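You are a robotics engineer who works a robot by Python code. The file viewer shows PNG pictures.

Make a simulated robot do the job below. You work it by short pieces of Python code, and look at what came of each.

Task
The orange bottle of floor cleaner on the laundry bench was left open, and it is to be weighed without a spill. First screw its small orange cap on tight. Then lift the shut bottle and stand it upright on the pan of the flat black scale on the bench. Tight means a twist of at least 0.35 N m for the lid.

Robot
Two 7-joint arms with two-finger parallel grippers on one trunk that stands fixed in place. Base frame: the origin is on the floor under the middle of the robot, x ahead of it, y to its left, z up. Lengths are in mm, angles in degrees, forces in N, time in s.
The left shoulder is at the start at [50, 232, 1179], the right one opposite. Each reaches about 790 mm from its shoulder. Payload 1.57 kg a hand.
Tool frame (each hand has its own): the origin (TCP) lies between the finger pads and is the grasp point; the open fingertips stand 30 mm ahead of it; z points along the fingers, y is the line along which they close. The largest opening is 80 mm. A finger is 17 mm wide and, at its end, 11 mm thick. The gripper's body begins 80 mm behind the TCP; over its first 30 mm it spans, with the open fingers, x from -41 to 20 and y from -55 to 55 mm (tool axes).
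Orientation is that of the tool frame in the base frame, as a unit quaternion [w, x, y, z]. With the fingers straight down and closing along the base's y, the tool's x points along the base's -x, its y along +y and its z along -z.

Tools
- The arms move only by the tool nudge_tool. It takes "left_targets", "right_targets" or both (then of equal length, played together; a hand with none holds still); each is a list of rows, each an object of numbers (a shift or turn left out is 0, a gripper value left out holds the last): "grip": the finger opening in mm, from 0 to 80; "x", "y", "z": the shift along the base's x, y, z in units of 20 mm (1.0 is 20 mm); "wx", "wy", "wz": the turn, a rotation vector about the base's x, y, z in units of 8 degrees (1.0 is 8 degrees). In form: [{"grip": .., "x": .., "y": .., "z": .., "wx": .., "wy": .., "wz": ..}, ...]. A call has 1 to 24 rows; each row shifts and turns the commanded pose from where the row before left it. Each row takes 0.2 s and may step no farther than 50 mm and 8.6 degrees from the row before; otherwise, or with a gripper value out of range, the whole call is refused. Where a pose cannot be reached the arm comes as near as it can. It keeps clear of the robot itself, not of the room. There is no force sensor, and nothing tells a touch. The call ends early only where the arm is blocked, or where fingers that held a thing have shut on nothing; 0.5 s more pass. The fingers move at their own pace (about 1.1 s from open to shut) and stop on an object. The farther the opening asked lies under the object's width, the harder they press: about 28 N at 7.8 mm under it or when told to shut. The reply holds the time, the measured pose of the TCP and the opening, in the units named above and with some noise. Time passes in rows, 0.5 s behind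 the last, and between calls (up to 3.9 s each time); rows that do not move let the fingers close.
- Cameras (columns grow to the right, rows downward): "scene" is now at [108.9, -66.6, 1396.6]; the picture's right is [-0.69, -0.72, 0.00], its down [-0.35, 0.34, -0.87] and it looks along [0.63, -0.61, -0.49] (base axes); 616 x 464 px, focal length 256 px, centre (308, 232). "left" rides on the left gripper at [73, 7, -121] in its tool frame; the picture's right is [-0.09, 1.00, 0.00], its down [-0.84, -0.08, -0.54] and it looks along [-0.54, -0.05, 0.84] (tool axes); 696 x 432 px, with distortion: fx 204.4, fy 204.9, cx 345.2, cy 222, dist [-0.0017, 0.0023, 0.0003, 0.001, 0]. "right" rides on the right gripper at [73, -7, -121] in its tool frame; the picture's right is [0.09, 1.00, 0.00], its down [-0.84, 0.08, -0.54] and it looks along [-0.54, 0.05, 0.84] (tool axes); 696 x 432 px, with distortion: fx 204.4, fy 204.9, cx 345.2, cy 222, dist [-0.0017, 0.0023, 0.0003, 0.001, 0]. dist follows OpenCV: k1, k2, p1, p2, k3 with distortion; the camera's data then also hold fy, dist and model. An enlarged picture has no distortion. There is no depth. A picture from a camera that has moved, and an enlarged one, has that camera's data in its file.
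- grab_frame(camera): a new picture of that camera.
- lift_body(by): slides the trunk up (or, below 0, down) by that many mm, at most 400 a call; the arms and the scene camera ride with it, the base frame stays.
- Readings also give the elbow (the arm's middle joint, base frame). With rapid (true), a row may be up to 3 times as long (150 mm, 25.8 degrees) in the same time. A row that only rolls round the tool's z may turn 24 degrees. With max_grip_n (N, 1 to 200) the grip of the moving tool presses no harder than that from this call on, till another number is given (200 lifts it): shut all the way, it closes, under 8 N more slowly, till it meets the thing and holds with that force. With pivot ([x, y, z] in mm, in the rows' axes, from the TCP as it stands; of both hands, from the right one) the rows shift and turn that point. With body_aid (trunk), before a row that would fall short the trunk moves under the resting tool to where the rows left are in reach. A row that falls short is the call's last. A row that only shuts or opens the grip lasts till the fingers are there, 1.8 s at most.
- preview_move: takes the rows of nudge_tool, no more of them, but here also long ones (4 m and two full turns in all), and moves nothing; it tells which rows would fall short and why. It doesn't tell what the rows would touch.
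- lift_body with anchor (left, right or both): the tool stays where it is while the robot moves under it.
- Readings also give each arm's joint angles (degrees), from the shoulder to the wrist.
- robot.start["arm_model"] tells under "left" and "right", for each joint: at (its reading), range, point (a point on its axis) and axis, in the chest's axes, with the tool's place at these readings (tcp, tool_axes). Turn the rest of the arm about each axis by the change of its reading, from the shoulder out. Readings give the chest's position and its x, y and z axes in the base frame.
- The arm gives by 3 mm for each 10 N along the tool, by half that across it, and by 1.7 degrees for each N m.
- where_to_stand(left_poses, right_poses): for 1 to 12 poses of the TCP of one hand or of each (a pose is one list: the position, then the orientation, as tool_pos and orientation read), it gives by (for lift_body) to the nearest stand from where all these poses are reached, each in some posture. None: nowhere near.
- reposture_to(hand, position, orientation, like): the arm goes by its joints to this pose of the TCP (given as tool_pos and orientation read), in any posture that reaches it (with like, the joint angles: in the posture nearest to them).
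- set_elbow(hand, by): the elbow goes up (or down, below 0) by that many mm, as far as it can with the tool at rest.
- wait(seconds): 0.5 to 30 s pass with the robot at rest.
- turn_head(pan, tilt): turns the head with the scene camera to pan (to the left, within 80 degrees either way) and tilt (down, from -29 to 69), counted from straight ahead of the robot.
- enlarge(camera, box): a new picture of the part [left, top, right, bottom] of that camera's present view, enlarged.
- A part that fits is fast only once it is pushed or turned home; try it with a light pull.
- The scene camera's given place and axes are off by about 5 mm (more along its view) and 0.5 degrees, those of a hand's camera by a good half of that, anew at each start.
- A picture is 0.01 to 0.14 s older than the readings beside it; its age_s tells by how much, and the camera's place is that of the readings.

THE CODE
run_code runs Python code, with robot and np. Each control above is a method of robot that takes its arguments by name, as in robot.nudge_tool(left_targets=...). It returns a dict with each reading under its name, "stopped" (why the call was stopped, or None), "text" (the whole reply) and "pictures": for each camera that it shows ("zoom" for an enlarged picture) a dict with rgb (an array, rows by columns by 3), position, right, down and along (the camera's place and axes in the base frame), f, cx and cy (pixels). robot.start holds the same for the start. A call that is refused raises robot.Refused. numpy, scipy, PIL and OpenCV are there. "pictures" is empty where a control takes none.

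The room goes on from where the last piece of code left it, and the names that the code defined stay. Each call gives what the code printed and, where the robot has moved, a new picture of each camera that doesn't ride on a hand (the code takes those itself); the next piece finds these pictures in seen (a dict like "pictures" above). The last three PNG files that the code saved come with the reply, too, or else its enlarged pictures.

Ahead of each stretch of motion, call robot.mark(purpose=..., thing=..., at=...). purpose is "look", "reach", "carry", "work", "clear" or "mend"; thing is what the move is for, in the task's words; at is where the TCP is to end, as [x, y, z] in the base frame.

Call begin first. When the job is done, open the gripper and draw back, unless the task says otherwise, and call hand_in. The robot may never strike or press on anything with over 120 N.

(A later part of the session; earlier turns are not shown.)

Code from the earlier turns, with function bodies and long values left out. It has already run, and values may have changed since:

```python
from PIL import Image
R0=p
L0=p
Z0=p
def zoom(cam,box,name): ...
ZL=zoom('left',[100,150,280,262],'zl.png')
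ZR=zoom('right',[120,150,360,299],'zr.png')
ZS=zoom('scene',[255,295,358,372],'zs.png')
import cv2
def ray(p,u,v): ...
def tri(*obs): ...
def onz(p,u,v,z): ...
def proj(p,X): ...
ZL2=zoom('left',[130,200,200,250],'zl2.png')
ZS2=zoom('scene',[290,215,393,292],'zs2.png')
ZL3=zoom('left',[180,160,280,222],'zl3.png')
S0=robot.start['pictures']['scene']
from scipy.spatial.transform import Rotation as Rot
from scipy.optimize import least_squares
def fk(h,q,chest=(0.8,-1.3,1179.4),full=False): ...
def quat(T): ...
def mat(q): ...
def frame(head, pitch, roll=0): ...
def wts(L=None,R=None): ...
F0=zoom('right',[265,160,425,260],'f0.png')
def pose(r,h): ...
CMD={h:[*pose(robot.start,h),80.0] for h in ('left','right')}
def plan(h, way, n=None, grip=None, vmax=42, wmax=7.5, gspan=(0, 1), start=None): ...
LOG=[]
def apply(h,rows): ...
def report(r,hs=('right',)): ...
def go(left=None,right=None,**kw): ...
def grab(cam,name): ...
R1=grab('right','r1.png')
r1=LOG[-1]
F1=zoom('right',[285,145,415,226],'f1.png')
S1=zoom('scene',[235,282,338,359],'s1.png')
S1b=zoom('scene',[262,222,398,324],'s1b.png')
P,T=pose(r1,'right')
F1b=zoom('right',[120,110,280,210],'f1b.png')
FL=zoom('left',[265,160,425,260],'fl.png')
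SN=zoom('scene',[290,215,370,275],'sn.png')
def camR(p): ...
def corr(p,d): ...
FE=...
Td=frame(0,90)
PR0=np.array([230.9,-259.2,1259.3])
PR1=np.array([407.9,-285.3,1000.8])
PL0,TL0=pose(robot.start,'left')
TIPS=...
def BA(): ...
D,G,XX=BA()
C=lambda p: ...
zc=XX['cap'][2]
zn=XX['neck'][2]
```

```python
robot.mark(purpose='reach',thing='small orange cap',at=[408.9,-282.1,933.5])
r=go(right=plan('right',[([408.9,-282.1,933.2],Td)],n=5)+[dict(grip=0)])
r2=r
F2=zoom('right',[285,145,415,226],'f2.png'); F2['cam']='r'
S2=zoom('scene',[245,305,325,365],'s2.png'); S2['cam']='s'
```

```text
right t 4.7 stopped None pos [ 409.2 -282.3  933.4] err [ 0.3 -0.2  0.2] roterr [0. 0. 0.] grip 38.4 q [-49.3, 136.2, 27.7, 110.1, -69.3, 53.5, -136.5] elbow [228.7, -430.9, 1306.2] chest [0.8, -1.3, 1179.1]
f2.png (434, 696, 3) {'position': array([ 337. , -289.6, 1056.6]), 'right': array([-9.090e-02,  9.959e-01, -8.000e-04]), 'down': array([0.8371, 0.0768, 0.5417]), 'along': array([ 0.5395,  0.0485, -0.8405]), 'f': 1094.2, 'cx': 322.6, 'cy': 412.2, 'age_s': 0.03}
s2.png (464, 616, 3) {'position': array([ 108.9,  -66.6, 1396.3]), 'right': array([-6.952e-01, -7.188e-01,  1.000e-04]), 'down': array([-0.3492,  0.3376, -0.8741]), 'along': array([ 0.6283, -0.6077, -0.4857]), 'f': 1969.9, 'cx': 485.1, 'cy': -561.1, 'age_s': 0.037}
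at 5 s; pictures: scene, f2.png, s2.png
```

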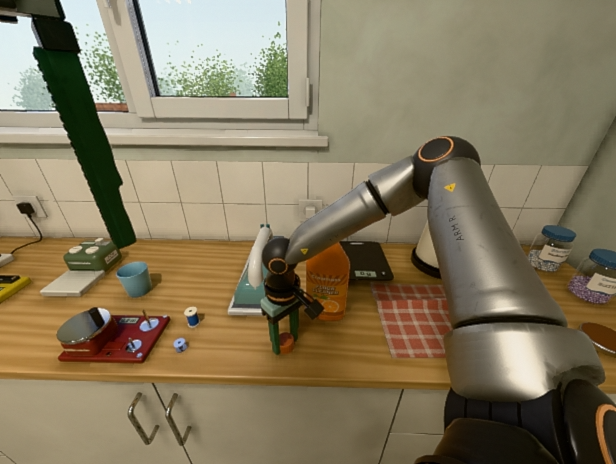

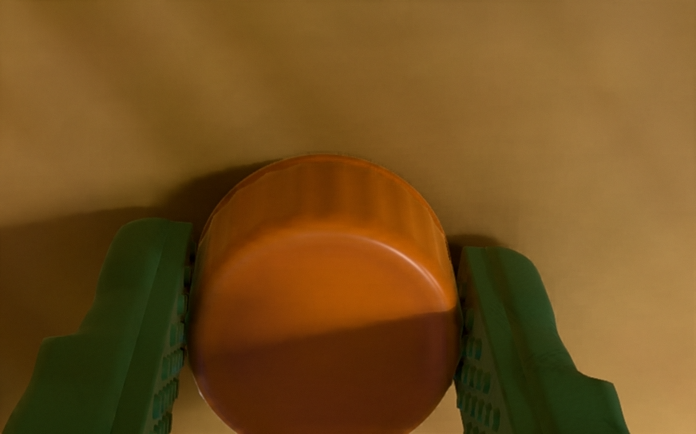

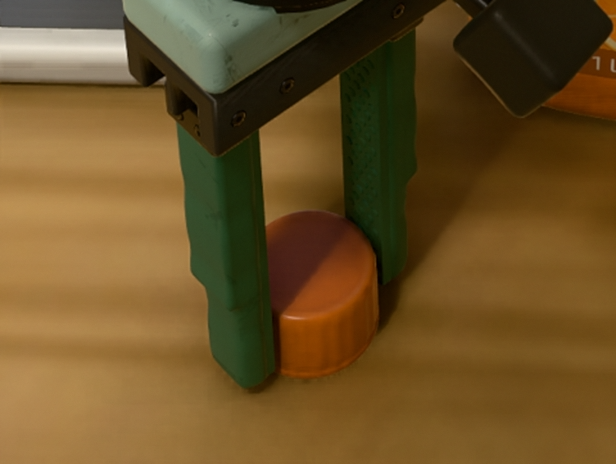

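```python
from PIL import ImageDraw
def circ(c,rad,T=np.eye(3),n=72):
    a=np.linspace(0,2*np.pi,n,endpoint=False); return np.array(c)+(T@np.array([rad*np.cos(a),rad*np.sin(a),0*a])).T
def overlay(p,sets,name):
    im=Image.fromarray(p['rgb']).copy(); d=ImageDraw.Draw(im)
    for pts,col in sets:
        for u,v in proj(C(p),np.atleast_2d(pts)): d.ellipse([u-1,v-1,u+1,v+1],fill=col)
    im.save(name)
P,T=pose(r2,'right')
tips=np.array([P+T@[sx*8.3,sy*20.1,29.8] for sx in(-1,1) for sy in(-1,1)])
F2b=zoom('right',[280,165,420,252],'f2b.png'); F2b['cam']='r'
for p,n in ((F2b,'o1.png'),(S2,'o2.png')):
    overlay(p,[(circ([P[0],P[1],900],19.3),'cyan'),(circ([P[0],P[1],922],19.3),'yellow'),(tips,'red')],n)
def pv(**kw):
    r=robot.preview_move(**kw); return r['text']
base=plan('right',[([409,-292,1120],Td),([413,-350,1186],Td),([417.8,-422,1182],Td)])
print(len(base))
for y in (5,10,15,20,30,40): print(y,pv(right_targets=base+[dict(wz=y/8)])[:200])
for y in (310,330,345,360,380): print(-y,pv(right_targets=base+[dict(z=-1.5),dict(wz=-y/24),dict(wz=-y/24),dict(wz=-y/24)])[:200])
```

```text
f2b.png (434, 696, 3) {'position': array([ 337. , -289.6, 1056.6]), 'right': array([-9.090e-02,  9.959e-01, -8.000e-04]), 'down': array([0.8371, 0.0768, 0.5417]), 'along': array([ 0.5395,  0.0485, -0.8405]), 'f': 1015.8, 'cx': 324.6, 'cy': 284.1, 'age_s': 0.03}
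11
5 every row is in reach
10 every row is in reach
15 right hand would fall short: row 12 (row 12: joint 6, 7 at its end (1 is at the shoulder); short by 1.0 mm and 3.0 degrees; another posture of the arm reaches the last pose; with body_aid the robot lo
20 right hand would fall short: row 12 (row 12: joint 6, 7 at its end (1 is at the shoulder); short by 2.0 mm and 8.0 degrees; another posture of the arm reaches the last pose; with body_aid the robot lo
30 right hand would fall short: row 12 (row 12: joint 6, 7 at its end (1 is at the shoulder); short by 1.0 mm and 18.0 degrees; another posture of the arm reaches the last pose; with body_aid the robot l
40 right hand would fall short: row 12 (row 12: joint 6, 7 at its end (1 is at the shoulder); short by 1.0 mm and 28.0 degrees; another posture of the arm reaches the last pose; with body_aid the robot l
-310 every row is in reach
-330 every row is in reach
-345 every row is in reach
-360 right hand would fall short: row 15 (row 15: joint 2, 7 at its end (1 is at the shoulder); short by 2.0 mm and 3.0 degrees; another posture of the arm reaches the last pose; with body_aid the robot lo
-380 right hand would fall short: row 15 (row 15: joint 2, 7 at its end (1 is at the shoulder); short by 1.0 mm and 24.0 degrees; another posture of the arm reaches the last pose; with body_aid the robot l
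at 5 s; pictures: scene, f2b.png, o1.png, o2.png
```

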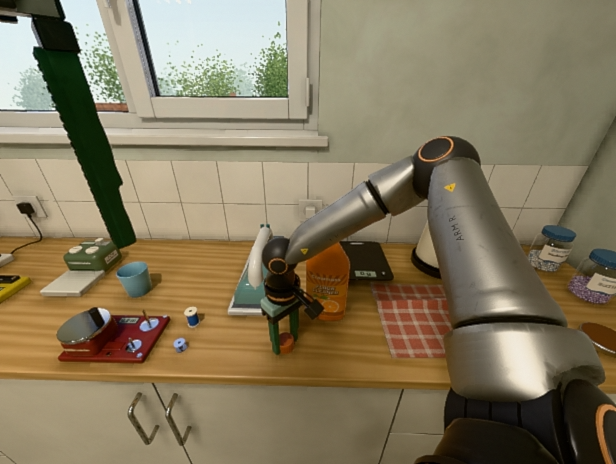

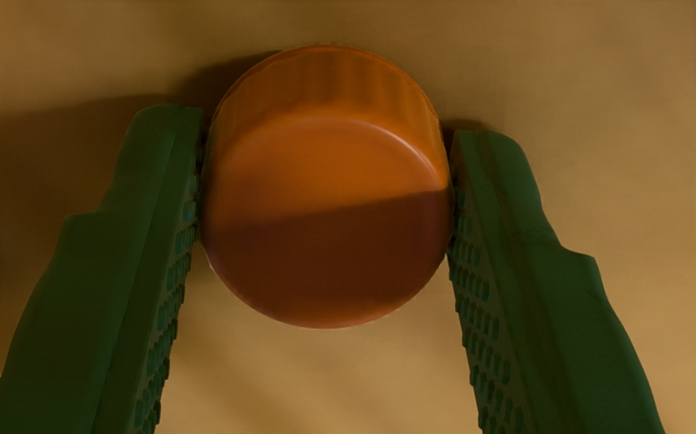

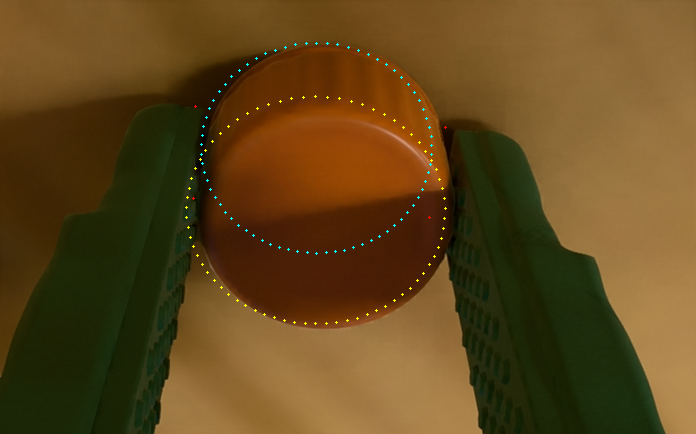

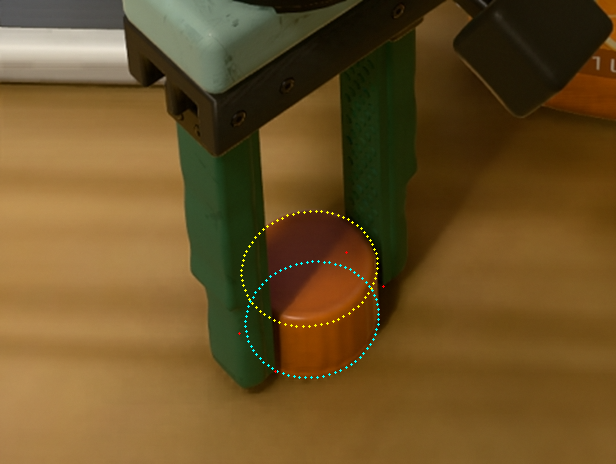

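```python
robot.mark(purpose='carry',thing='small orange cap',at=[417.8,-422,1158])
r=go(right=plan('right',[([409,-290,1115],frame(2,90)),([413,-350,1183],frame(4,90)),([417.8,-422,1178],frame(5,90))]))
r3=r; print([l for l in r['text'].split('\n') if 'allow' in l])
F3=zoom('right',[280,145,420,232],'f3.png'); F3['cam']='r'
S3=zoom('scene',[290,195,370,255],'s3.png'); S3['cam']='s'
```

```text
right t 7.3 stopped None pos [ 417.1 -422.7 1184. ] err [-0.7 -0.7  6. ] roterr [-0.33 -0.24  0.04] grip 38.2 q [-24.6, 125.6, 35.2, 81.3, -59.1, 99.2, -172.9] elbow [138.4, -467.0, 1332.8] chest [-1.4, 0.8, 1177.3]
["right joints allow a turn about the tool's z of: [360.0, 0.0]"]
f3.png (434, 696, 3) {'position': array([ 344.3, -436.2, 1306.3]), 'right': array([-0.1789,  0.9839, -0.0052]), 'down': array([0.8234, 0.1527, 0.5467]), 'along': array([ 0.5387,  0.0934, -0.8373]), 'f': 1015.8, 'cx': 324.6, 'cy': 383.4, 'age_s': 0.031}
s3.png (464, 616, 3) {'position': array([ 108.3,  -65.5, 1396.1]), 'right': array([-6.952e-01, -7.188e-01,  4.000e-04]), 'down': array([-0.3487,  0.3368, -0.8746]), 'along': array([ 0.6285, -0.6082, -0.4848]), 'f': 1969.9, 'cx': 138.6, 'cy': 285.9, 'age_s': 0.038}
at 7 s; pictures: scene, f3.png, s3.png
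```

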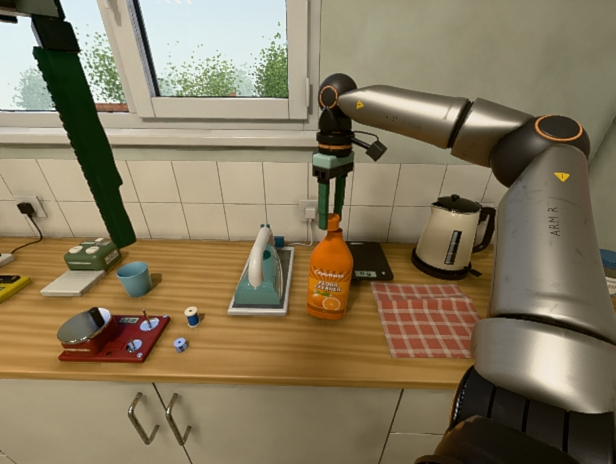

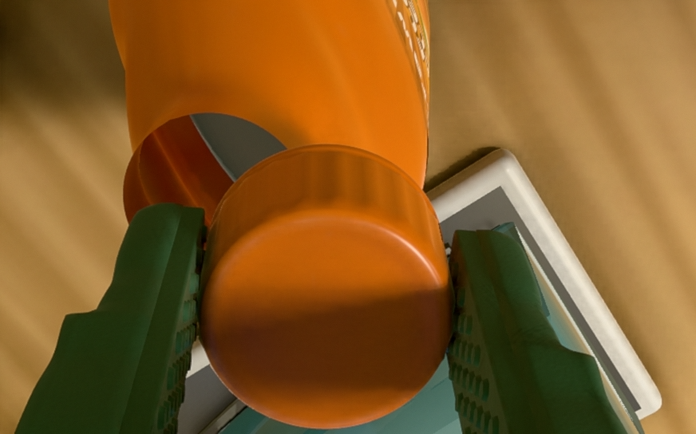

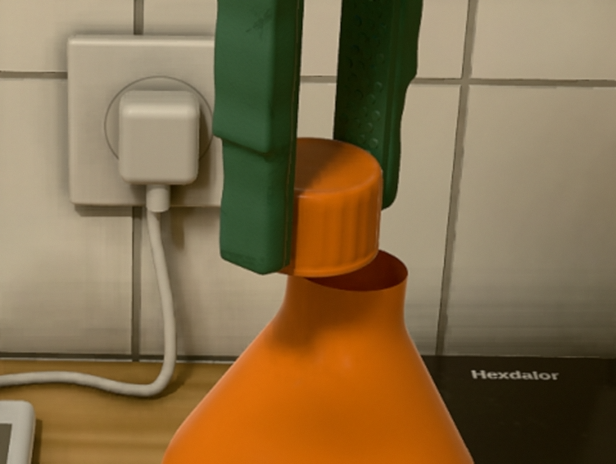

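```python
print(r3['text'])
S3b=zoom('scene',[262,222,398,324],'s3b.png'); S3b['cam']='s'
ZL4=zoom('left',[100,150,280,262],'zl4.png'); ZL4['cam']='l'
ZL5=zoom('left',[115,205,195,255],'zl5.png'); ZL5['cam']='l'
```

```text
clock: 7.3
left_tool_pos: [284.3, -20.1, 1348.4]
left_orientation: [0.001, -0.001, 1.0, -0.001]
left_grip_width: 80.0
left_joint angles: [145.8, 2.0, -85.8, 64.5, -38.0, 114.7, -103.0]
left_elbow: [213.3, 222.2, 1422.4]
right_tool_pos: [417.1, -422.7, 1184.0]
right_orientation: [0.002, -0.044, 0.999, -0.003]
right_grip_width: 38.2
right_joint angles: [-24.6, 125.6, 35.2, 81.3, -59.1, 99.2, -172.9]
right_elbow: [138.4, -467.0, 1332.8]
right joints allow a turn about the tool's z of: [360.0, 0.0]
trunk travel left (down, up): [-348.0, 95.0]
chest position: [-1.4, 0.8, 1177.3]
chest axes: [[1.0, 0.0, 0.0005], [0.0, 1.0, -0.001], [-0.0005, 0.001, 1.0]]
head pan, tilt: [-44.0, 29.1]
s3b.png (464, 616, 3) {'position': array([ 108.3,  -65.5, 1396.1]), 'right': array([-6.952e-01, -7.188e-01,  4.000e-04]), 'down': array([-0.3487,  0.3368, -0.8746]), 'along': array([ 0.6285, -0.6082, -0.4848]), 'f': 1158.8, 'cx': 208.4, 'cy': 46.3, 'age_s': 0.038}
zl4.png (434, 696, 3) {'position': array([ 210.3,  -12.3, 1468.8]), 'right': array([ 0.09  ,  0.9959, -0.0025]), 'down': array([ 0.8363, -0.0743,  0.5431]), 'along': array([ 0.5408, -0.051 , -0.8396]), 'f': 789.2, 'cx': 947.9, 'cy': 278.9, 'age_s': 0.045}
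zl5.png (434, 696, 3) {'position': array([ 210.3,  -12.3, 1468.8]), 'right': array([ 0.09  ,  0.9959, -0.0025]), 'down': array([ 0.8363, -0.0743,  0.5431]), 'along': array([ 0.5408, -0.051 , -0.8396]), 'f': 1775.0, 'cx': 2003.2, 'cy': 148.0, 'age_s': 0.045}
at 7 s; pictures: s3b.png, zl4.png, zl5.png
```

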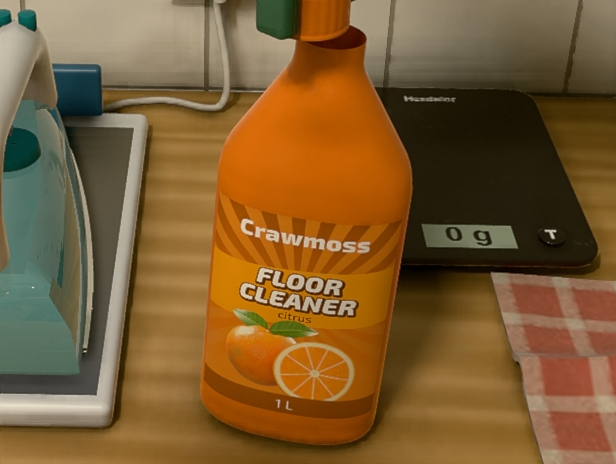

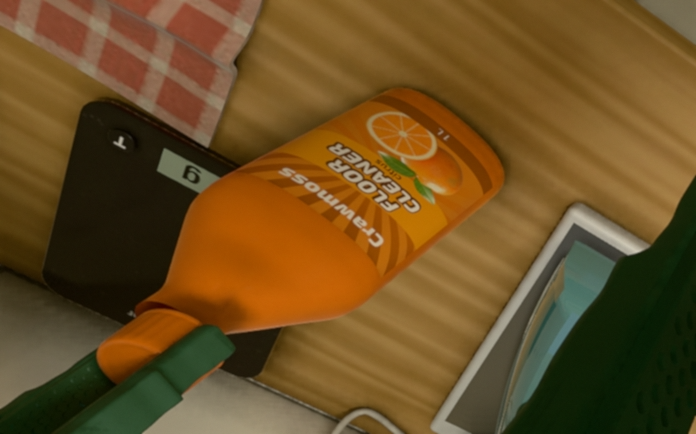

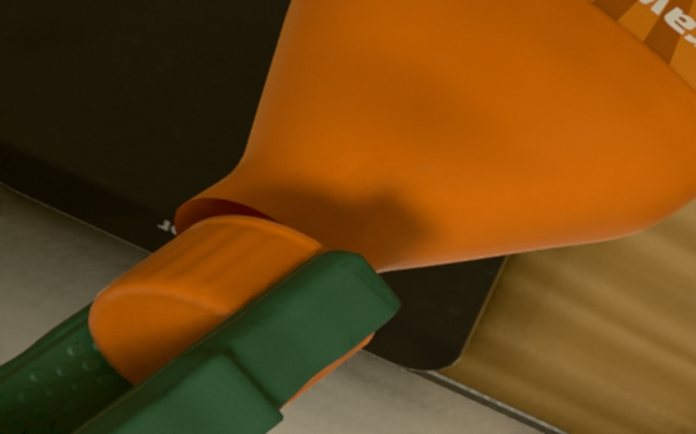

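```python
MOUNT={}
def mount_of(p,P,T): return T.T@(p['position']-P), T.T@camR(p)
for p,rr in ((F0,robot.start),(F1,r1),(F2,r2),(F3,r3)):
    a,b=mount_of(p,*pose(rr,'right')); print(a.round(1),np.degrees(Rot.from_matrix(b).as_rotvec()).round(2))
def fitcirc(obs,x0,fixr=None,fixn=None):
    def res(x):
        n=np.array([x[4],x[5],1.]) if fixn is None else np.array(fixn,float); n/=np.linalg.norm(n); o=[]
        for p,pts in obs:
            for u,v in pts:
                oo,d=ray(C(p),u,v); X=oo+d*((x[:3]-oo)@n)/(d@n); o.append(np.linalg.norm(X-x[:3])-x[3])
        if fixr: o.append((x[3]-fixr)*3)
        o+=[x[4]*.5,x[5]*.5]
        return o
    s=least_squares(res,x0); print(s.x.round(3),np.round(s.fun,1)); return s.x
obs=[(F3,[(124,185),(126,215),(135,152),(160,125),(190,114),(215,113),(250,121),(287,146)]),(S3,[(408,272),(400,259),(380,250),(395,286),(360,291),(325,286),(305,279)]),(ZL5,[(175,217),(185,203),(215,198),(250,207),(275,220)])]
x=fitcirc(obs,[417,-442,1136,17,0,-.08]); x=fitcirc(obs,[417,-442,1136,17,0,-.08],fixn=[0,-.085,1])
print('orange',tri((C(S3b),314,372),(C(ZL4),402,136)),XX['orange'].round(1))
print('1L',tri((C(S3b),284,404),(C(ZL4),442,134)),XX['1L'].round(1))
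P,T=pose(r3,'right')
for p,n in ((F3,'o1.png'),(S3,'o2.png'),(ZL5,'o3.png')):
    overlay(p,[(circ(P+T@[0,0,33.4],19.3,T),'cyan'),(circ(P+T@[0,0,11.4],19.3,T),'yellow'),(circ(x[:3],x[3],Rot.from_euler('x',.085).as_matrix()),'white')],n)
```

```text
[  71.9   -9.  -123.4] [-26.59 -24.17  82.15]
[  71.7   -9.1 -120.7] [-26.46 -24.16  82.26]
[  72.2   -7.3 -123.2] [-26.49 -24.25  82.27]
[  73.2   -7.8 -122.5] [-26.71 -24.27  82.23]
[ 4.189680e+02 -4.411490e+02  1.134983e+03  1.721600e+01  2.400000e-02
 -1.100000e-01] [-0.1 -0.3  0.3  0.8  1.   1.   1.1  1.2  0.2  0.5 -0.   0.7  1.   0.8
  0.6 -0.8 -1.8 -2.3 -2.  -1.8  0.  -0.1]
[ 418.555 -441.476 1135.025   16.564    0.       0.   ] [ 0.1 -0.1  0.4  1.   1.1  1.1  1.3  1.5  0.4  0.3 -0.7  0.4  0.4  0.6
  1.  -0.8 -1.6 -2.3 -2.2 -1.8  0.   0. ]
orange (array([ 394.5, -416.2,  947.7]), [0.3, 0.3]) [ 387.3 -403.3  952.9]
1L (array([ 402.7, -402.3,  927.5]), [0.1, 0.1]) [ 398.8 -394.7  929. ]
at 7 s; pictures: o1.png, o2.png, o3.png
```

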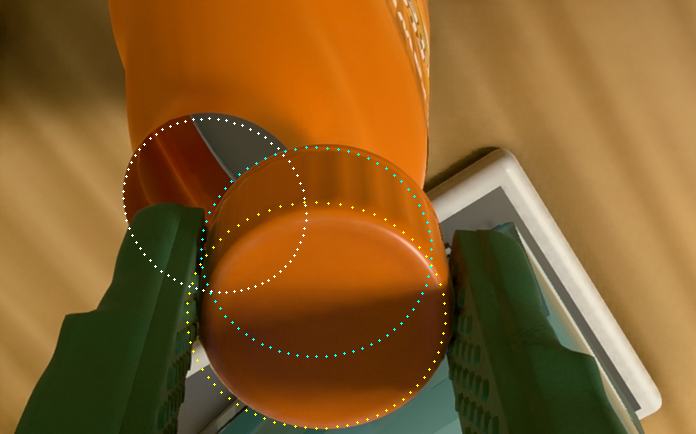

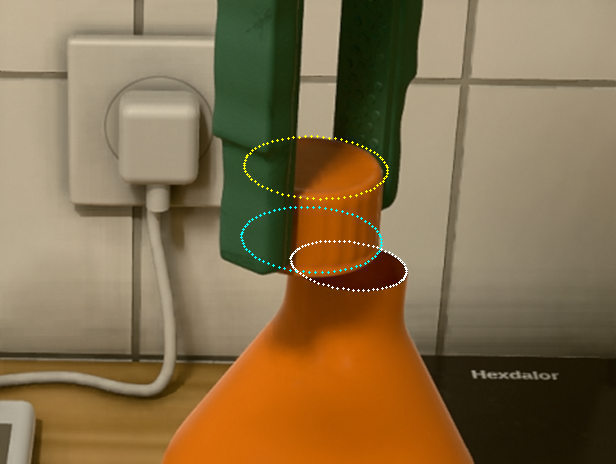

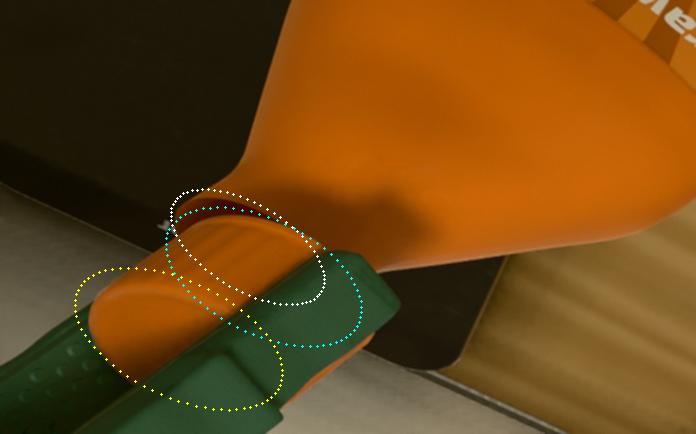

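```python
for rr in (r1,r2,r3): print(fk('right',rr['right_joint angles'])[0].round(1),rr['right_tool_pos'])
robot.mark(purpose='mend',thing='orange bottle of floor cleaner',at=[417,-402.5,1189])
rows=[dict(x=dx/20,y=dy/20,z=dz/20) for dx,dy,dz in [(0,2,0),(-.2,4,0),(-.2,4.5,0),(-.2,4,.3),(-.2,3,.7),(0,1.5,2),(0,.5,4),(0,0,4)]]
r4=go(right=rows); print(fk('right',r4['right_joint angles'])[0].round(1))
F4=zoom('right',[280,145,420,232],'f4.png'); F4['cam']='r'
S4=zoom('scene',[290,195,370,255],'s4.png'); S4['cam']='s'
ZL6=zoom('left',[115,205,195,255],'zl6.png'); ZL6['cam']='l'
```

```text
[ 408.9 -287.6 1001. ] [407.8, -285.3, 1001.7]
[ 410.4 -283.6  934.9] [409.2, -282.3, 933.4]
[ 418.8 -424.4 1184.2] [417.1, -422.7, 1184.0]
right t 9.2 stopped None pos [ 417.2 -403.  1190.8] err [ 0.2 -0.5  1.8] roterr [ 0.    0.   -0.07] grip 38.2 q [-24.5, 127.5, 36.0, 82.6, -57.0, 99.2, -170.0] elbow [141.2, -458.4, 1342.8] chest [-0.3, 0.4, 1179.0]
[ 418.2 -404.6 1190.5]
f4.png (434, 696, 3) {'position': array([ 344.5, -416.5, 1312.7]), 'right': array([-1.776e-01,  9.841e-01, -9.000e-04]), 'down': array([0.8266, 0.1497, 0.5425]), 'along': array([ 0.534 ,  0.0956, -0.84  ]), 'f': 1015.8, 'cx': 324.6, 'cy': 383.4, 'age_s': 0.041}
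s4.png (464, 616, 3) {'position': array([ 108.9,  -66.6, 1395.9]), 'right': array([-6.952e-01, -7.188e-01,  1.000e-04]), 'down': array([-0.3492,  0.3376, -0.8741]), 'along': array([ 0.6283, -0.6077, -0.4857]), 'f': 1969.9, 'cx': 138.6, 'cy': 285.9, 'age_s': 0.048}
zl6.png (434, 696, 3) {'position': array([ 210.2,  -13.8, 1469.9]), 'right': array([ 0.0907,  0.9959, -0.0014]), 'down': array([ 0.8367, -0.0755,  0.5424]), 'along': array([ 0.5401, -0.0504, -0.8401]), 'f': 1775.0, 'cx': 2003.2, 'cy': 148.0, 'age_s': 0.021}
at 9 s; pictures: scene, f4.png, s4.png, zl6.png
```

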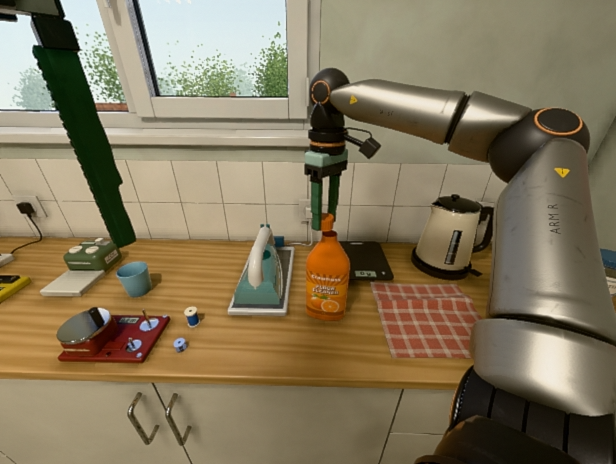

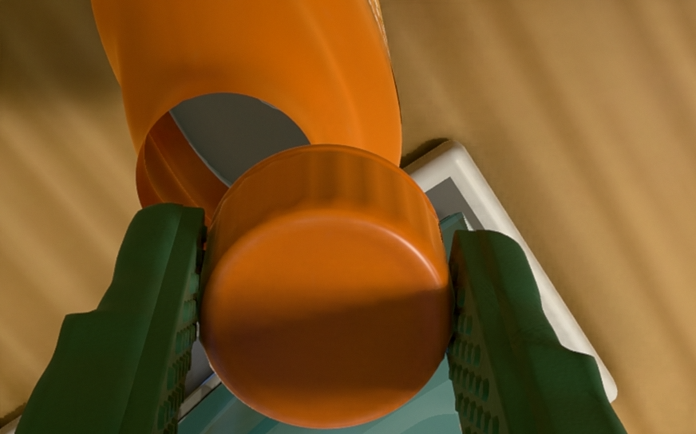

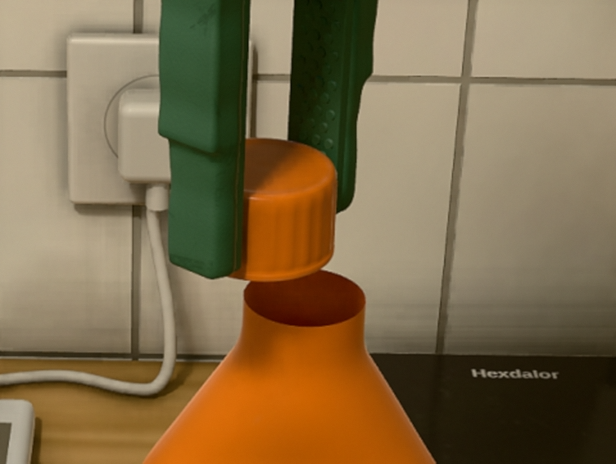

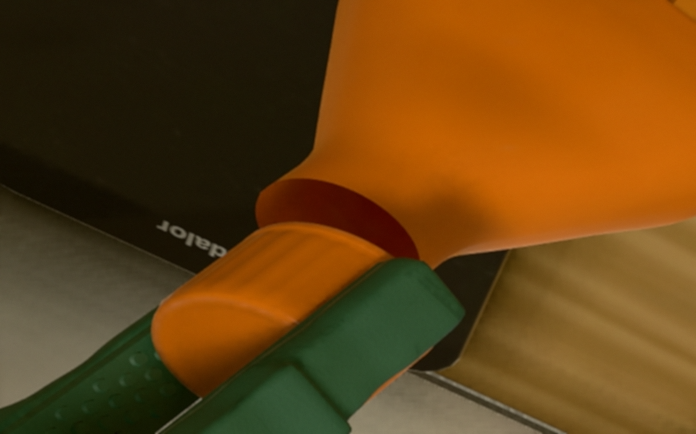

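```python
MR=Rot.from_rotvec(np.radians([-26.54,-24.21,82.23])).as_matrix(); MP=np.array([73,-7,-121.])
SR=camR(S2); SP=np.array([108.9,-66.6,1396.3])
def hcam(p,P,T,d):
    q=dict(p); q['position']=P+T@(MP+MR@d[:3]); M=T@MR@Rot.from_rotvec(np.radians(d[3:6])).as_matrix(); q['right'],q['down'],q['along']=M.T; return q
def scam(p,d,dz=0):
    q=dict(p); q['position']=SP+SR@d[:3]+[0,0,dz]; M=SR@Rot.from_rotvec(np.radians(d[3:6])).as_matrix(); q['right'],q['down'],q['along']=M.T; return q
OFF=np.array([0,-.3,1.0])
TP=[(np.array([230.9,-259.2,1258.5])+OFF,Td),(np.array([408,-285,1000.])+OFF,Td),(np.array([408.9,-282.1,933.2])+OFF,Td),(CMD['right'][0]+OFF,CMD['right'][1].copy())]
for ps,i in (((ZR,F0,R0),0),((F1,F1b,R1),1),((F2,F2b),2),((F4,),3)):
    for p in ps: p['k']=i
TIPS2=[(p,u,v,0 if P is PR0 else 1,w,sx,sy) for p,u,v,P,T,w,sx,sy in TIPS if p is not FL]+[(F4,204,208,3,38.3,1,-1),(F4,455,230,3,38.3,1,1),(S4,243,266,3,38.3,1,1),(S2,275,371,2,38.3,1,1)]
FE2={k:list(v) for k,v in FE.items()}; FE2['neck']=[(S4,304.7,297.5),(ZL2,251,282)]
RIM=[(F4,[(136,180),(139,200),(142,145),(160,117),(190,98),(220,93),(255,98),(285,114),(309,142)]),(S4,[(244,295),(366,300)])]
CAPB=[(F4,[(325,144),(270,157),(232,187),(380,155),(420,188)]),(S4,[(275,281),(310,275),(333,255)])]
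def BA2():
    names=list(FE2); X0=np.array([XX[n] for n in names])
    def un(x): return {'s':x[0:6],'l':x[6:12],'r':x[12:18]},x[18:21],x[21:33].reshape(4,3),x[33],x[34:37],x[37:].reshape(-1,3)
    def res(x):
        D,g,e,rad,cb,X=un(x); o=[]
        def cam(p): return hcam(p,TP[p['k']][0]+e[p['k']],TP[p['k']][1],D['r']) if p['cam']=='r' else scam(p,D['s']) if p['cam']=='s' else corr(p,D['l'])
        def add(p,Xi,u,v):
            q=cam(p); z=(Xi-q['position'])@q['along']; o.extend((proj(q,Xi)-(u,v))/np.hypot(1.5,0.4*p['f']/z))
        for n,Xi in zip(names,X):
            for p,u,v in FE2[n]: add(p,Xi,u,v)
        for p,u,v,k,w,sx,sy in TIPS2: add(p,TP[k][0]+e[k]+TP[k][1]@np.array([sx*(8.5+g[0]),sy*(w/2+g[1]),30+g[2]]),u,v)
        for p,u,v,P,T,w,sx,sy in TIPS[-4:]: add(p,P+T@np.array([sx*(8.5+g[0]),sy*(w/2+g[1]),30+g[2]]),u,v)
        for S,c,rr in ((RIM,X[names.index('neck')],rad),(CAPB,TP[3][0]+e[3]+TP[3][1]@(cb+[0,0,33.4]),19.3)):
            for p,pts in S:
                q=cam(p)
                for u,v in pts:
                    oo,d=ray(q,u,v); Y=oo+d*(c[2]-oo[2])/d[2]; o.append((np.linalg.norm(Y-c)-rr)/.35)
        o+=list(D['s']/[4,4,7,.4,.4,.4])+list(D['l']/[2.2,2.2,3.5,.25,.25,.25])+list(D['r']/[2.2,2.2,3.5,.25,.25,.25])+list(g)+list(e.ravel()/.5)+list(cb/[.8,.3,1.5])
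        return np.array(o)
    s=least_squares(res,np.r_[np.zeros(33),17,0,0,0,X0.ravel()]); D,g,e,rad,cb,X=un(s.x)
    print('rms',np.sqrt((s.fun**2).mean()).round(2),'max',abs(s.fun).max().round(2),{k:v.round(2) for k,v in D.items()},g.round(2),e.round(1),rad,'cap offset',cb.round(2))
    sd=np.sqrt(np.diag(np.linalg.inv(s.jac.T@s.jac)))[37:].reshape(-1,3)
    for n,Xi,ee in zip(names,X,sd): print(n,Xi.round(1),ee.round(1))
    print('neck - tool',(X[names.index('neck')]-TP[3][0]-e[3]).round(2))
    return D,dict(zip(names,X))
D2,XX2=BA2(); print(CMD['right'][0])
```

```text
rms 0.42 max 1.85 {'s': array([ -6.46,   0.92, -12.93,   0.13,   0.06,  -0.52]), 'l': array([-0.45,  1.76,  3.62, -0.07, -0.09,  0.09]), 'r': array([-0.39, -0.79, -0.23, -0.04,  0.17, -0.01])} [-0.25  0.96 -0.45] [[ 0.   0.2 -0.2]
 [-0.1 -0.  -0.1]
 [ 0.   0.1 -0. ]
 [ 0.1 -0.2  0.2]] 17.004519556037298 cap offset [-0.28  0.06  0.92]
cap [ 409.1 -282.2  922.9] [0.8 0.6 1.7]
orange [ 387.8 -403.7  952.8] [1.4 2.3 3.3]
1L [ 399.4 -395.1  928.8] [1.4 2.  3.2]
leaf [ 411.3 -390.8  972.3] [1.9 2.5 3.6]
T [ 391.6 -656.4  913.2] [2.2 5.  4.6]
txt [ 554.  -738.7  914.5] [3.5 6.  4.8]
d1 [ 399.3 -627.9  912.4] [2.2 4.6 4.4]
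d2 [ 442.3 -584.2  912.8] [3.6 5.2 5.6]
cloth [ 405.1 -608.6  898.9] [2.3 4.4 4.5]
neck [ 417.1 -421.2 1133.4] [0.5 0.5 1. ]
neck - tool [ 3.000e-02 -1.824e+01 -5.687e+01]
[ 417.  -402.5 1189. ]
at 9 s; pictures: none, as the robot has not moved
```

```python
robot.mark(purpose='carry',thing='small orange cap',at=[417,-421,1172])
rows=[dict(y=dy/20,z=dz/20,wz=w/8) for dy,dz,w in [(-4,0,-1),(-8,0,-1),(-5,0,-1),(-1.2,-2,0),(0,-4,0),(0,-5,0),(0,-4,0),(0,-2,0)]]
r5=go(right=rows); print(fk('right',r5['right_joint angles'])[0].round(1),[l for l in r5['text'].split('\n') if 'allow' in l])
F5=zoom('right',[280,145,420,232],'f5.png'); F5['cam']='r'
S5=zoom('scene',[290,195,370,255],'s5.png'); S5['cam']='s'
```

```text
right t 11.2 stopped None pos [ 418.6 -420.2 1172.5] err [1.6 0.5 0.5] roterr [-0.11 -0.    0.18] grip 38.2 q [-24.8, 125.2, 34.0, 82.8, -59.0, 97.7, -169.5] elbow [143.6, -466.1, 1333.8] chest [-0.6, 0.6, 1178.9]
[ 418.5 -422.8 1172.7] ["right joints allow a turn about the tool's z of: [350.0, 0.0]"]
f5.png (434, 696, 3) {'position': array([ 345.5, -431.5, 1295.6]), 'right': array([-0.1308,  0.9914, -0.0011]), 'down': array([0.8329, 0.1105, 0.5424]), 'along': array([ 0.5378,  0.07  , -0.8402]), 'f': 1015.8, 'cx': 324.6, 'cy': 383.4, 'age_s': 0.05}
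s5.png (464, 616, 3) {'position': array([ 108.5,  -66.3, 1395.9]), 'right': array([-0.6952, -0.7188,  0.    ]), 'down': array([-0.3488,  0.3374, -0.8744]), 'along': array([ 0.6285, -0.6079, -0.4853]), 'f': 1969.9, 'cx': 138.6, 'cy': 285.9, 'age_s': 0.024}
at 11 s; pictures: scene, f5.png, s5.png
```

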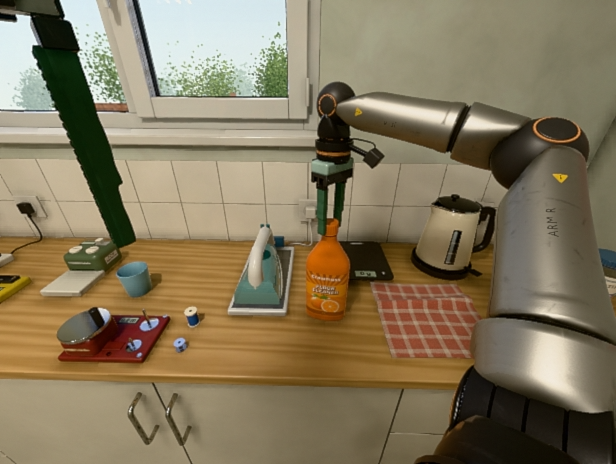

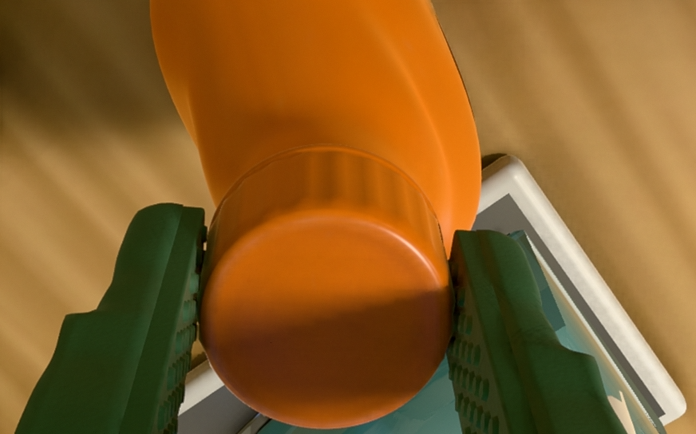

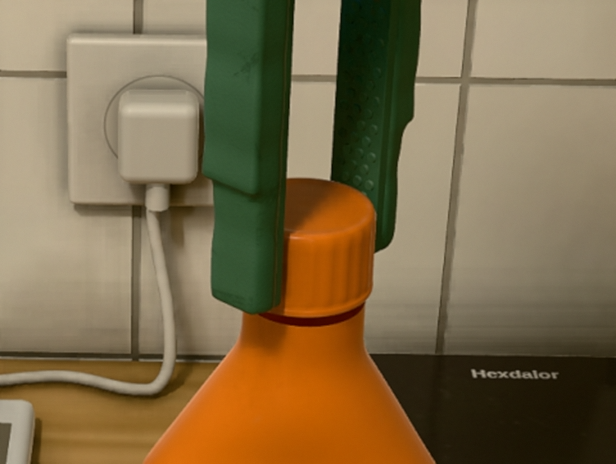

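```python
def gray(p): return cv2.cvtColor(p['rgb'],cv2.COLOR_RGB2GRAY).astype(np.float32)
def shift(pa,pb,box,guess=(0,0),m=12):
    x0,y0,x1,y1=box; t=pa['rgb'][y0:y1,x0:x1].astype(np.float32); gx,gy=int(guess[0]),int(guess[1])
    X0,Y0=max(0,x0+gx-m),max(0,y0+gy-m)
    im=pb['rgb'][Y0:y1+gy+m,X0:x1+gx+m].astype(np.float32); R=cv2.matchTemplate(im,t,cv2.TM_CCOEFF_NORMED); j,i=np.unravel_index(R.argmax(),R.shape)
    f=lambda a,b,c:0.5*(a-c)/(a-2*b+c)
    try: return np.round([X0+i+f(*R[j,i-1:i+2])-x0,Y0+j+f(*R[j-1:j+2,i])-y0,R.max()],2)
    except Exception: return np.round([X0+i-x0,Y0+j-y0,-R.max()],2)
print('bg S3',shift(S4,S3,(50,20,150,230)),shift(S4,S3,(430,40,600,400)))
print('bg S5',shift(S4,S5,(50,20,150,230)),shift(S4,S5,(430,40,600,400)))
print('bottle S5',shift(S4,S5,(160,335,420,445)))
print('cap S5',shift(S4,S5,(255,145,335,255),(40,40)))
q=scam(S5,D2['s'])
a=proj(q,np.array([417,-402.5,1189])+OFF-[0,0,15]); b=proj(q,CMD['right'][0]+OFF-[0,0,15]); print('pred',b-a,'per mm z',proj(q,CMD['right'][0]+OFF-[0,0,14])-b)
print('cap in hand',shift(F4,F5,(230,190,430,420)))
```

```text
bg S3 [0.39 1.38 0.99] [0.04 1.24 0.99]
bg S5 [-0.08  0.45  0.99] [-0.2   0.36  1.  ]
bottle S5 [-0.22  0.23  0.99]
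cap S5 [38.51 39.61  0.99]
pred [42.96391888 36.22052629] per mm z [ 0.18514109 -3.26905157]
cap in hand [0.86 0.81 0.96]
at 11 s; pictures: none, as the robot has not moved
```

```python
SB5=zoom('scene',[262,222,398,324],'sb5.png'); SB5['cam']='s'
robot.mark(purpose='work',thing='small orange cap',at=[417.7,-420.1,1169])
rows=[dict(x=.7/20,y=.6/20,z=-2/20),dict(z=-1.5/20,wz=-4/8)]+[dict(wz=-a/8) for a in (16,22,22,22,22,22,22,18,10)]
r6=go(right=rows); print(fk('right',r6['right_joint angles'])[0].round(1),[l for l in r6['text'].split('\n') if 'allow' in l])
F6=zoom('right',[280,145,420,232],'f6.png'); F6['cam']='r'
S6=zoom('scene',[290,195,370,255],'s6.png'); S6['cam']='s'
SB6=zoom('scene',[262,222,398,324],'sb6.png'); SB6['cam']='s'
print('bg',shift(S4,S6,(430,40,600,400)),'label',shift(SB5,SB6,(240,220,370,410)),'cap in hand',shift(F4,F6,(230,190,430,420)))
```

```text
sb5.png (464, 616, 3) {'position': array([ 108.5,  -66.3, 1395.9]), 'right': array([-0.6952, -0.7188,  0.    ]), 'down': array([-0.3488,  0.3374, -0.8744]), 'along': array([ 0.6285, -0.6079, -0.4853]), 'f': 1158.8, 'cx': 208.4, 'cy': 46.3, 'age_s': 0.024}
right t 13.8 stopped None pos [ 419.2 -421.4 1168.4] err [ 1.5 -1.3 -0.1] roterr [ 0.    0.   -0.17] grip 38.2 q [-17.4, 135.5, 14.7, 83.3, -46.3, 87.7, 3.7] elbow [129.0, -431.6, 1377.8] chest [-0.3, 0.2, 1178.9]
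[ 418.7 -422.6 1170. ] ["right joints allow a turn about the tool's z of: [170.0, -180.0]"]
f6.png (434, 696, 3) {'position': array([ 490. , -414.6, 1291.2]), 'right': array([ 0.1243, -0.9923, -0.0022]), 'down': array([-0.834 , -0.1057,  0.5415]), 'along': array([-0.5376, -0.0655, -0.8406]), 'f': 1015.8, 'cx': 324.6, 'cy': 383.4, 'age_s': 0.041}
s6.png (464, 616, 3) {'position': array([ 108.8,  -66.8, 1395.8]), 'right': array([-6.952e-01, -7.188e-01, -2.000e-04]), 'down': array([-0.3491,  0.3378, -0.8741]), 'along': array([ 0.6283, -0.6076, -0.4858]), 'f': 1969.9, 'cx': 138.6, 'cy': 285.9, 'age_s': 0.048}
sb6.png (464, 616, 3) {'position': array([ 108.8,  -66.8, 1395.8]), 'right': array([-6.952e-01, -7.188e-01, -2.000e-04]), 'down': array([-0.3491,  0.3378, -0.8741]), 'along': array([ 0.6283, -0.6076, -0.4858]), 'f': 1158.8, 'cx': 208.4, 'cy': 46.3, 'age_s': 0.048}
bg [-0.14 -0.1   1.  ] label [-0.02  0.03  1.  ] cap in hand [ 12.   -12.    -0.04]
at 14 s; pictures: scene, f6.png, s6.png, sb6.png
```

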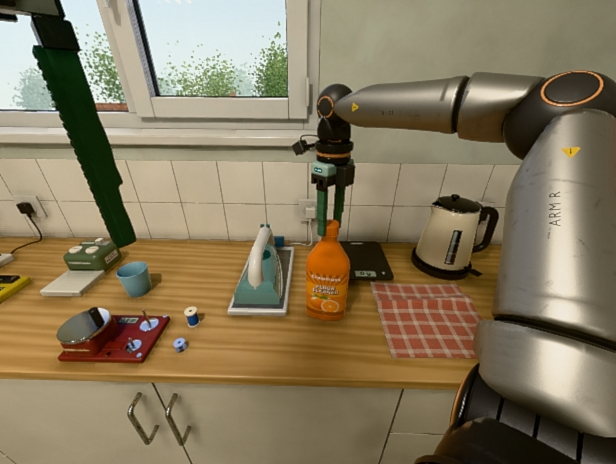

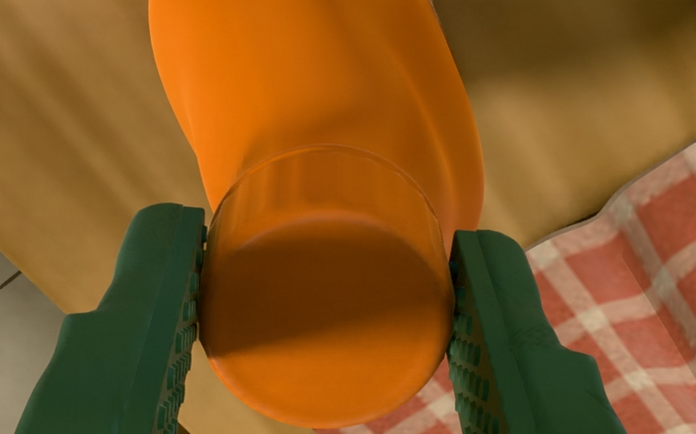

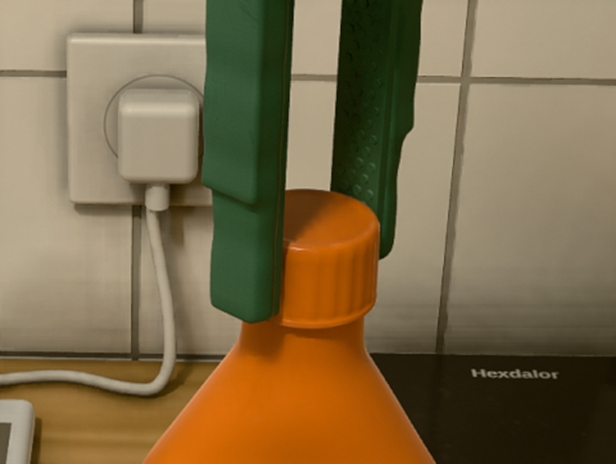

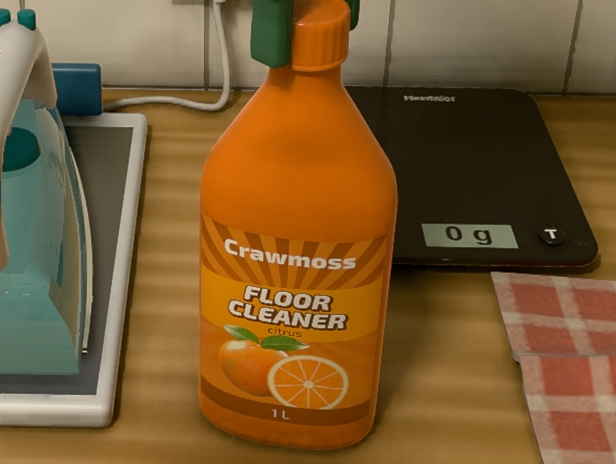

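```python
robot.mark(purpose='work',thing='small orange cap',at=[418,-420,1162])
r7=go(right=[dict(x=.3/20,y=.3/20,z=-3/20),dict(z=-3.5/20)]); print(fk('right',r7['right_joint angles'])[0].round(1))
def look(tag,quiet=True):
    import io,contextlib
    with contextlib.redirect_stdout(io.StringIO()):
        F=zoom('right',[280,145,420,232],f'f{tag}.png'); S=zoom('scene',[290,195,370,255],f's{tag}.png'); SB=zoom('scene',[262,222,398,324],f'sb{tag}.png')
    F['cam']='r';S['cam']=SB['cam']='s'
    print('bg',shift(S4,S,(430,40,600,400)),'label',shift(SB5,SB,(240,220,370,410)),'campos',F['position'],S['along'])
    return F,S,SB
F7,S7,SB7=look(7)
print('cap',shift(S6,S7,(290,185,385,315),(0,15),15),'finger',shift(S6,S7,(195,130,280,300),(0,15),15),'in hand',shift(F6,F7,(230,190,430,420)))
```

```text
right t 14.5 stopped None pos [ 418.9 -420.3 1163.6] err [ 0.9 -0.5  1.6] roterr [0.   0.   0.06] grip 38.2 q [-17.6, 135.3, 14.6, 83.9, -46.6, 87.0, 3.9] elbow [134.8, -435.6, 1378.4] chest [-0.6, 0.5, 1179.0]
[ 419.3 -422.2 1165.7]
bg [-0.37  0.47  0.99] label [-0.82  0.73  0.98] campos [ 491.8 -412.  1288. ] [ 0.6285 -0.6078 -0.4854]
cap [-3.9  14.29  0.99] finger [-2.81 12.99  0.95] in hand [-0.09  0.33  1.  ]
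at 15 s; pictures: scene, f7.png, s7.png, sb7.png
```

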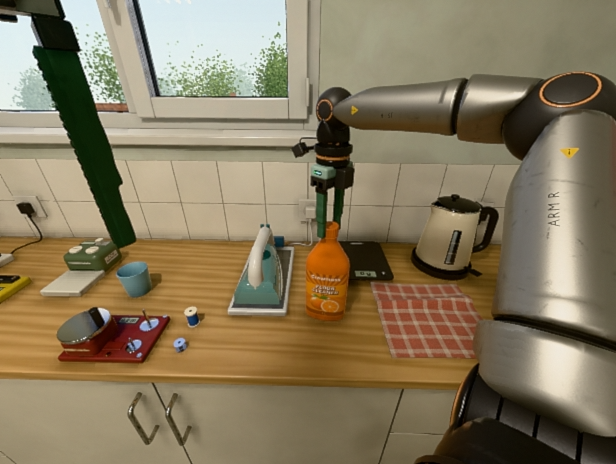

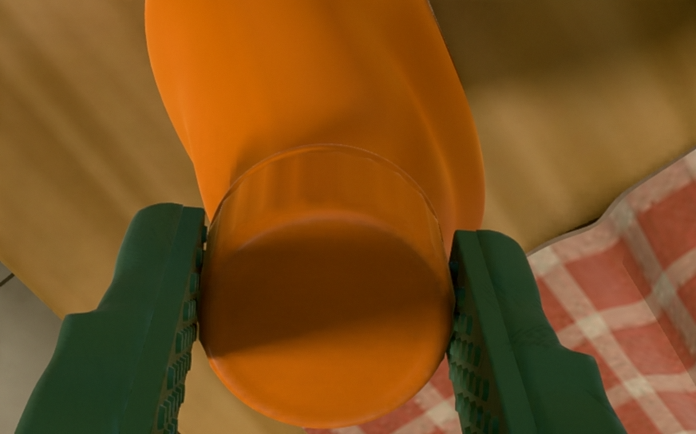

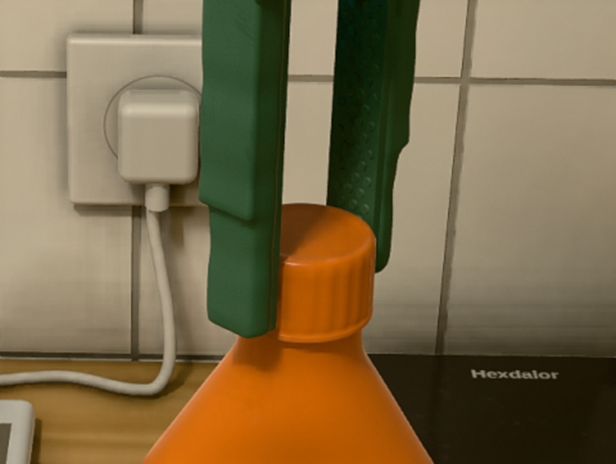

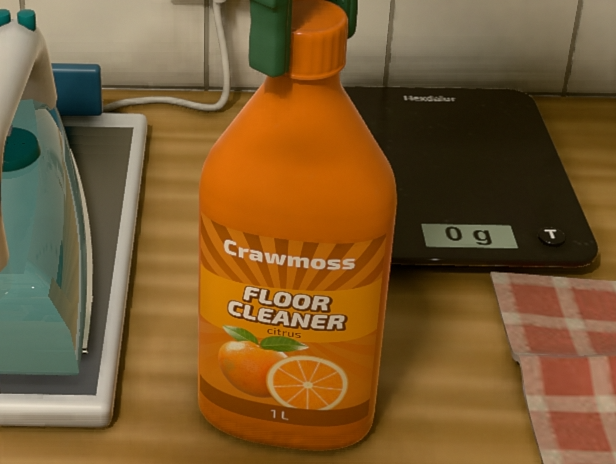

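```python
robot.mark(purpose='work',thing='small orange cap',at=[418,-420,1161])
rows=[dict(z=-1/20,wz=-6/8)]+[dict(wz=-a/8) for a in (16,22,22,22,22,22,20,10)]
r8=go(right=rows); print(fk('right',r8['right_joint angles'])[0].round(1),[l for l in r8['text'].split('\n') if 'allow' in l])
F8,S8,SB8=look(8)
```

```text
right t 16.8 stopped None pos [ 417.8 -419.8 1163. ] err [-0.2 -0.   2. ] roterr [-0.06  0.34  0.04] grip 38.2 q [-17.0, 138.2, 10.4, 84.0, -43.0, 84.7, 163.6] elbow [136.5, -425.9, 1384.9] chest [-0.3, 0.6, 1179.9]
[ 418.8 -422.1 1162.8] ["right joints allow a turn about the tool's z of: [10.0, -350.0]"]
bg [-0.43  2.4   0.99] label [-1.92  1.29  0.97] campos [ 352.3 -453.1 1285.8] [ 0.6284 -0.6079 -0.4852]
at 17 s; pictures: scene, f8.png, s8.png, sb8.png
```

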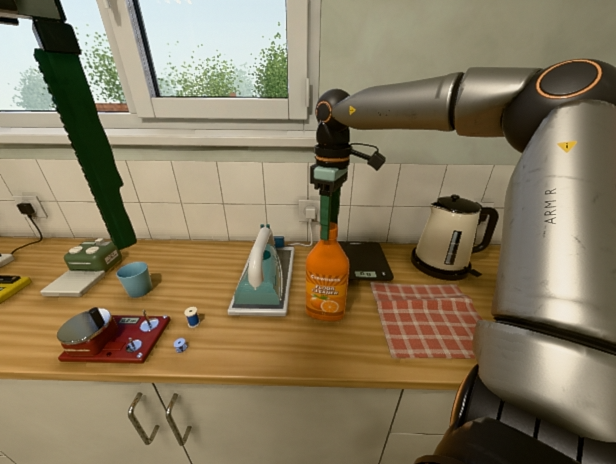

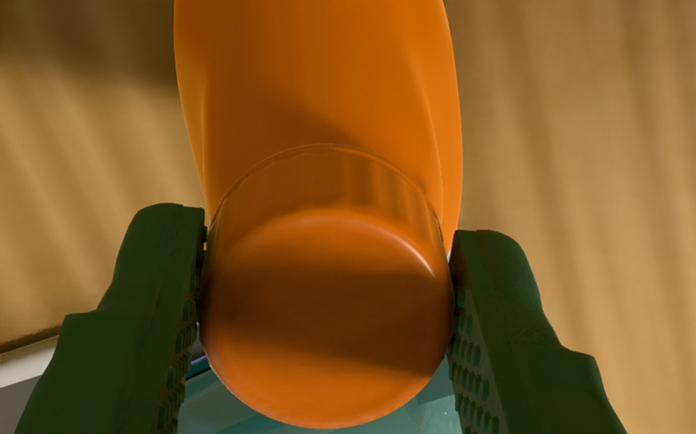

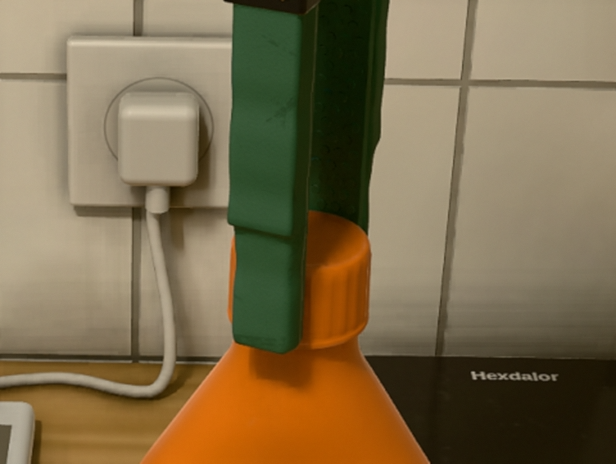

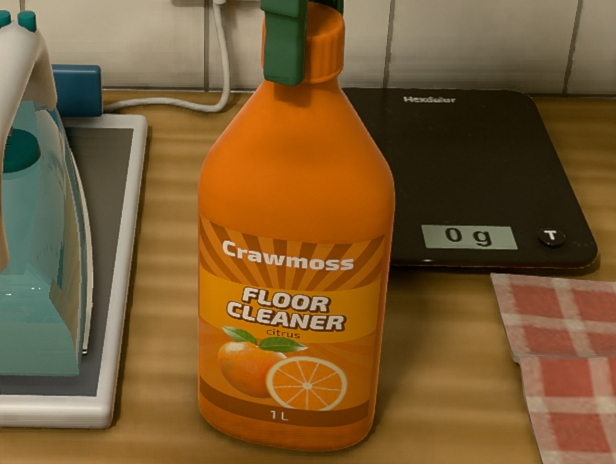

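```python
robot.mark(purpose='work',thing='small orange cap',at=[417.3,-420.4,1162])
rows=[dict(grip=56),dict(x=-.7/20,y=-.6/20,z=.5/20,wz=8/8)]+[dict(wz=a/8) for a in [22]+[23.9]*12+[13]]
print(pv(right_targets=rows))
r9=go(right=rows); print([l for l in r9['text'].split('\n') if 'allow' in l])
F9,S9,SB9=look(9)
```

```text
every row is in reach
right t 20.6 stopped None pos [ 417.4 -421.8 1162.8] err [ 0.1 -1.4  1.3] roterr [ 0.23 -0.02 -0.13] grip 56.7 q [-35.9, 118.1, 52.4, 84.2, -68.0, 104.1, -152.8] elbow [149.6, -484.9, 1294.5] chest [-0.4, -0.4, 1177.6]
["right joints allow a turn about the tool's z of: [340.0, -20.0]"]
bg [12.    0.   -0.82] label [-0.81  0.35  0.97] campos [ 344.4 -417.3 1285.4] [ 0.6283 -0.6077 -0.4856]
at 21 s; pictures: scene, f9.png, s9.png, sb9.png
```

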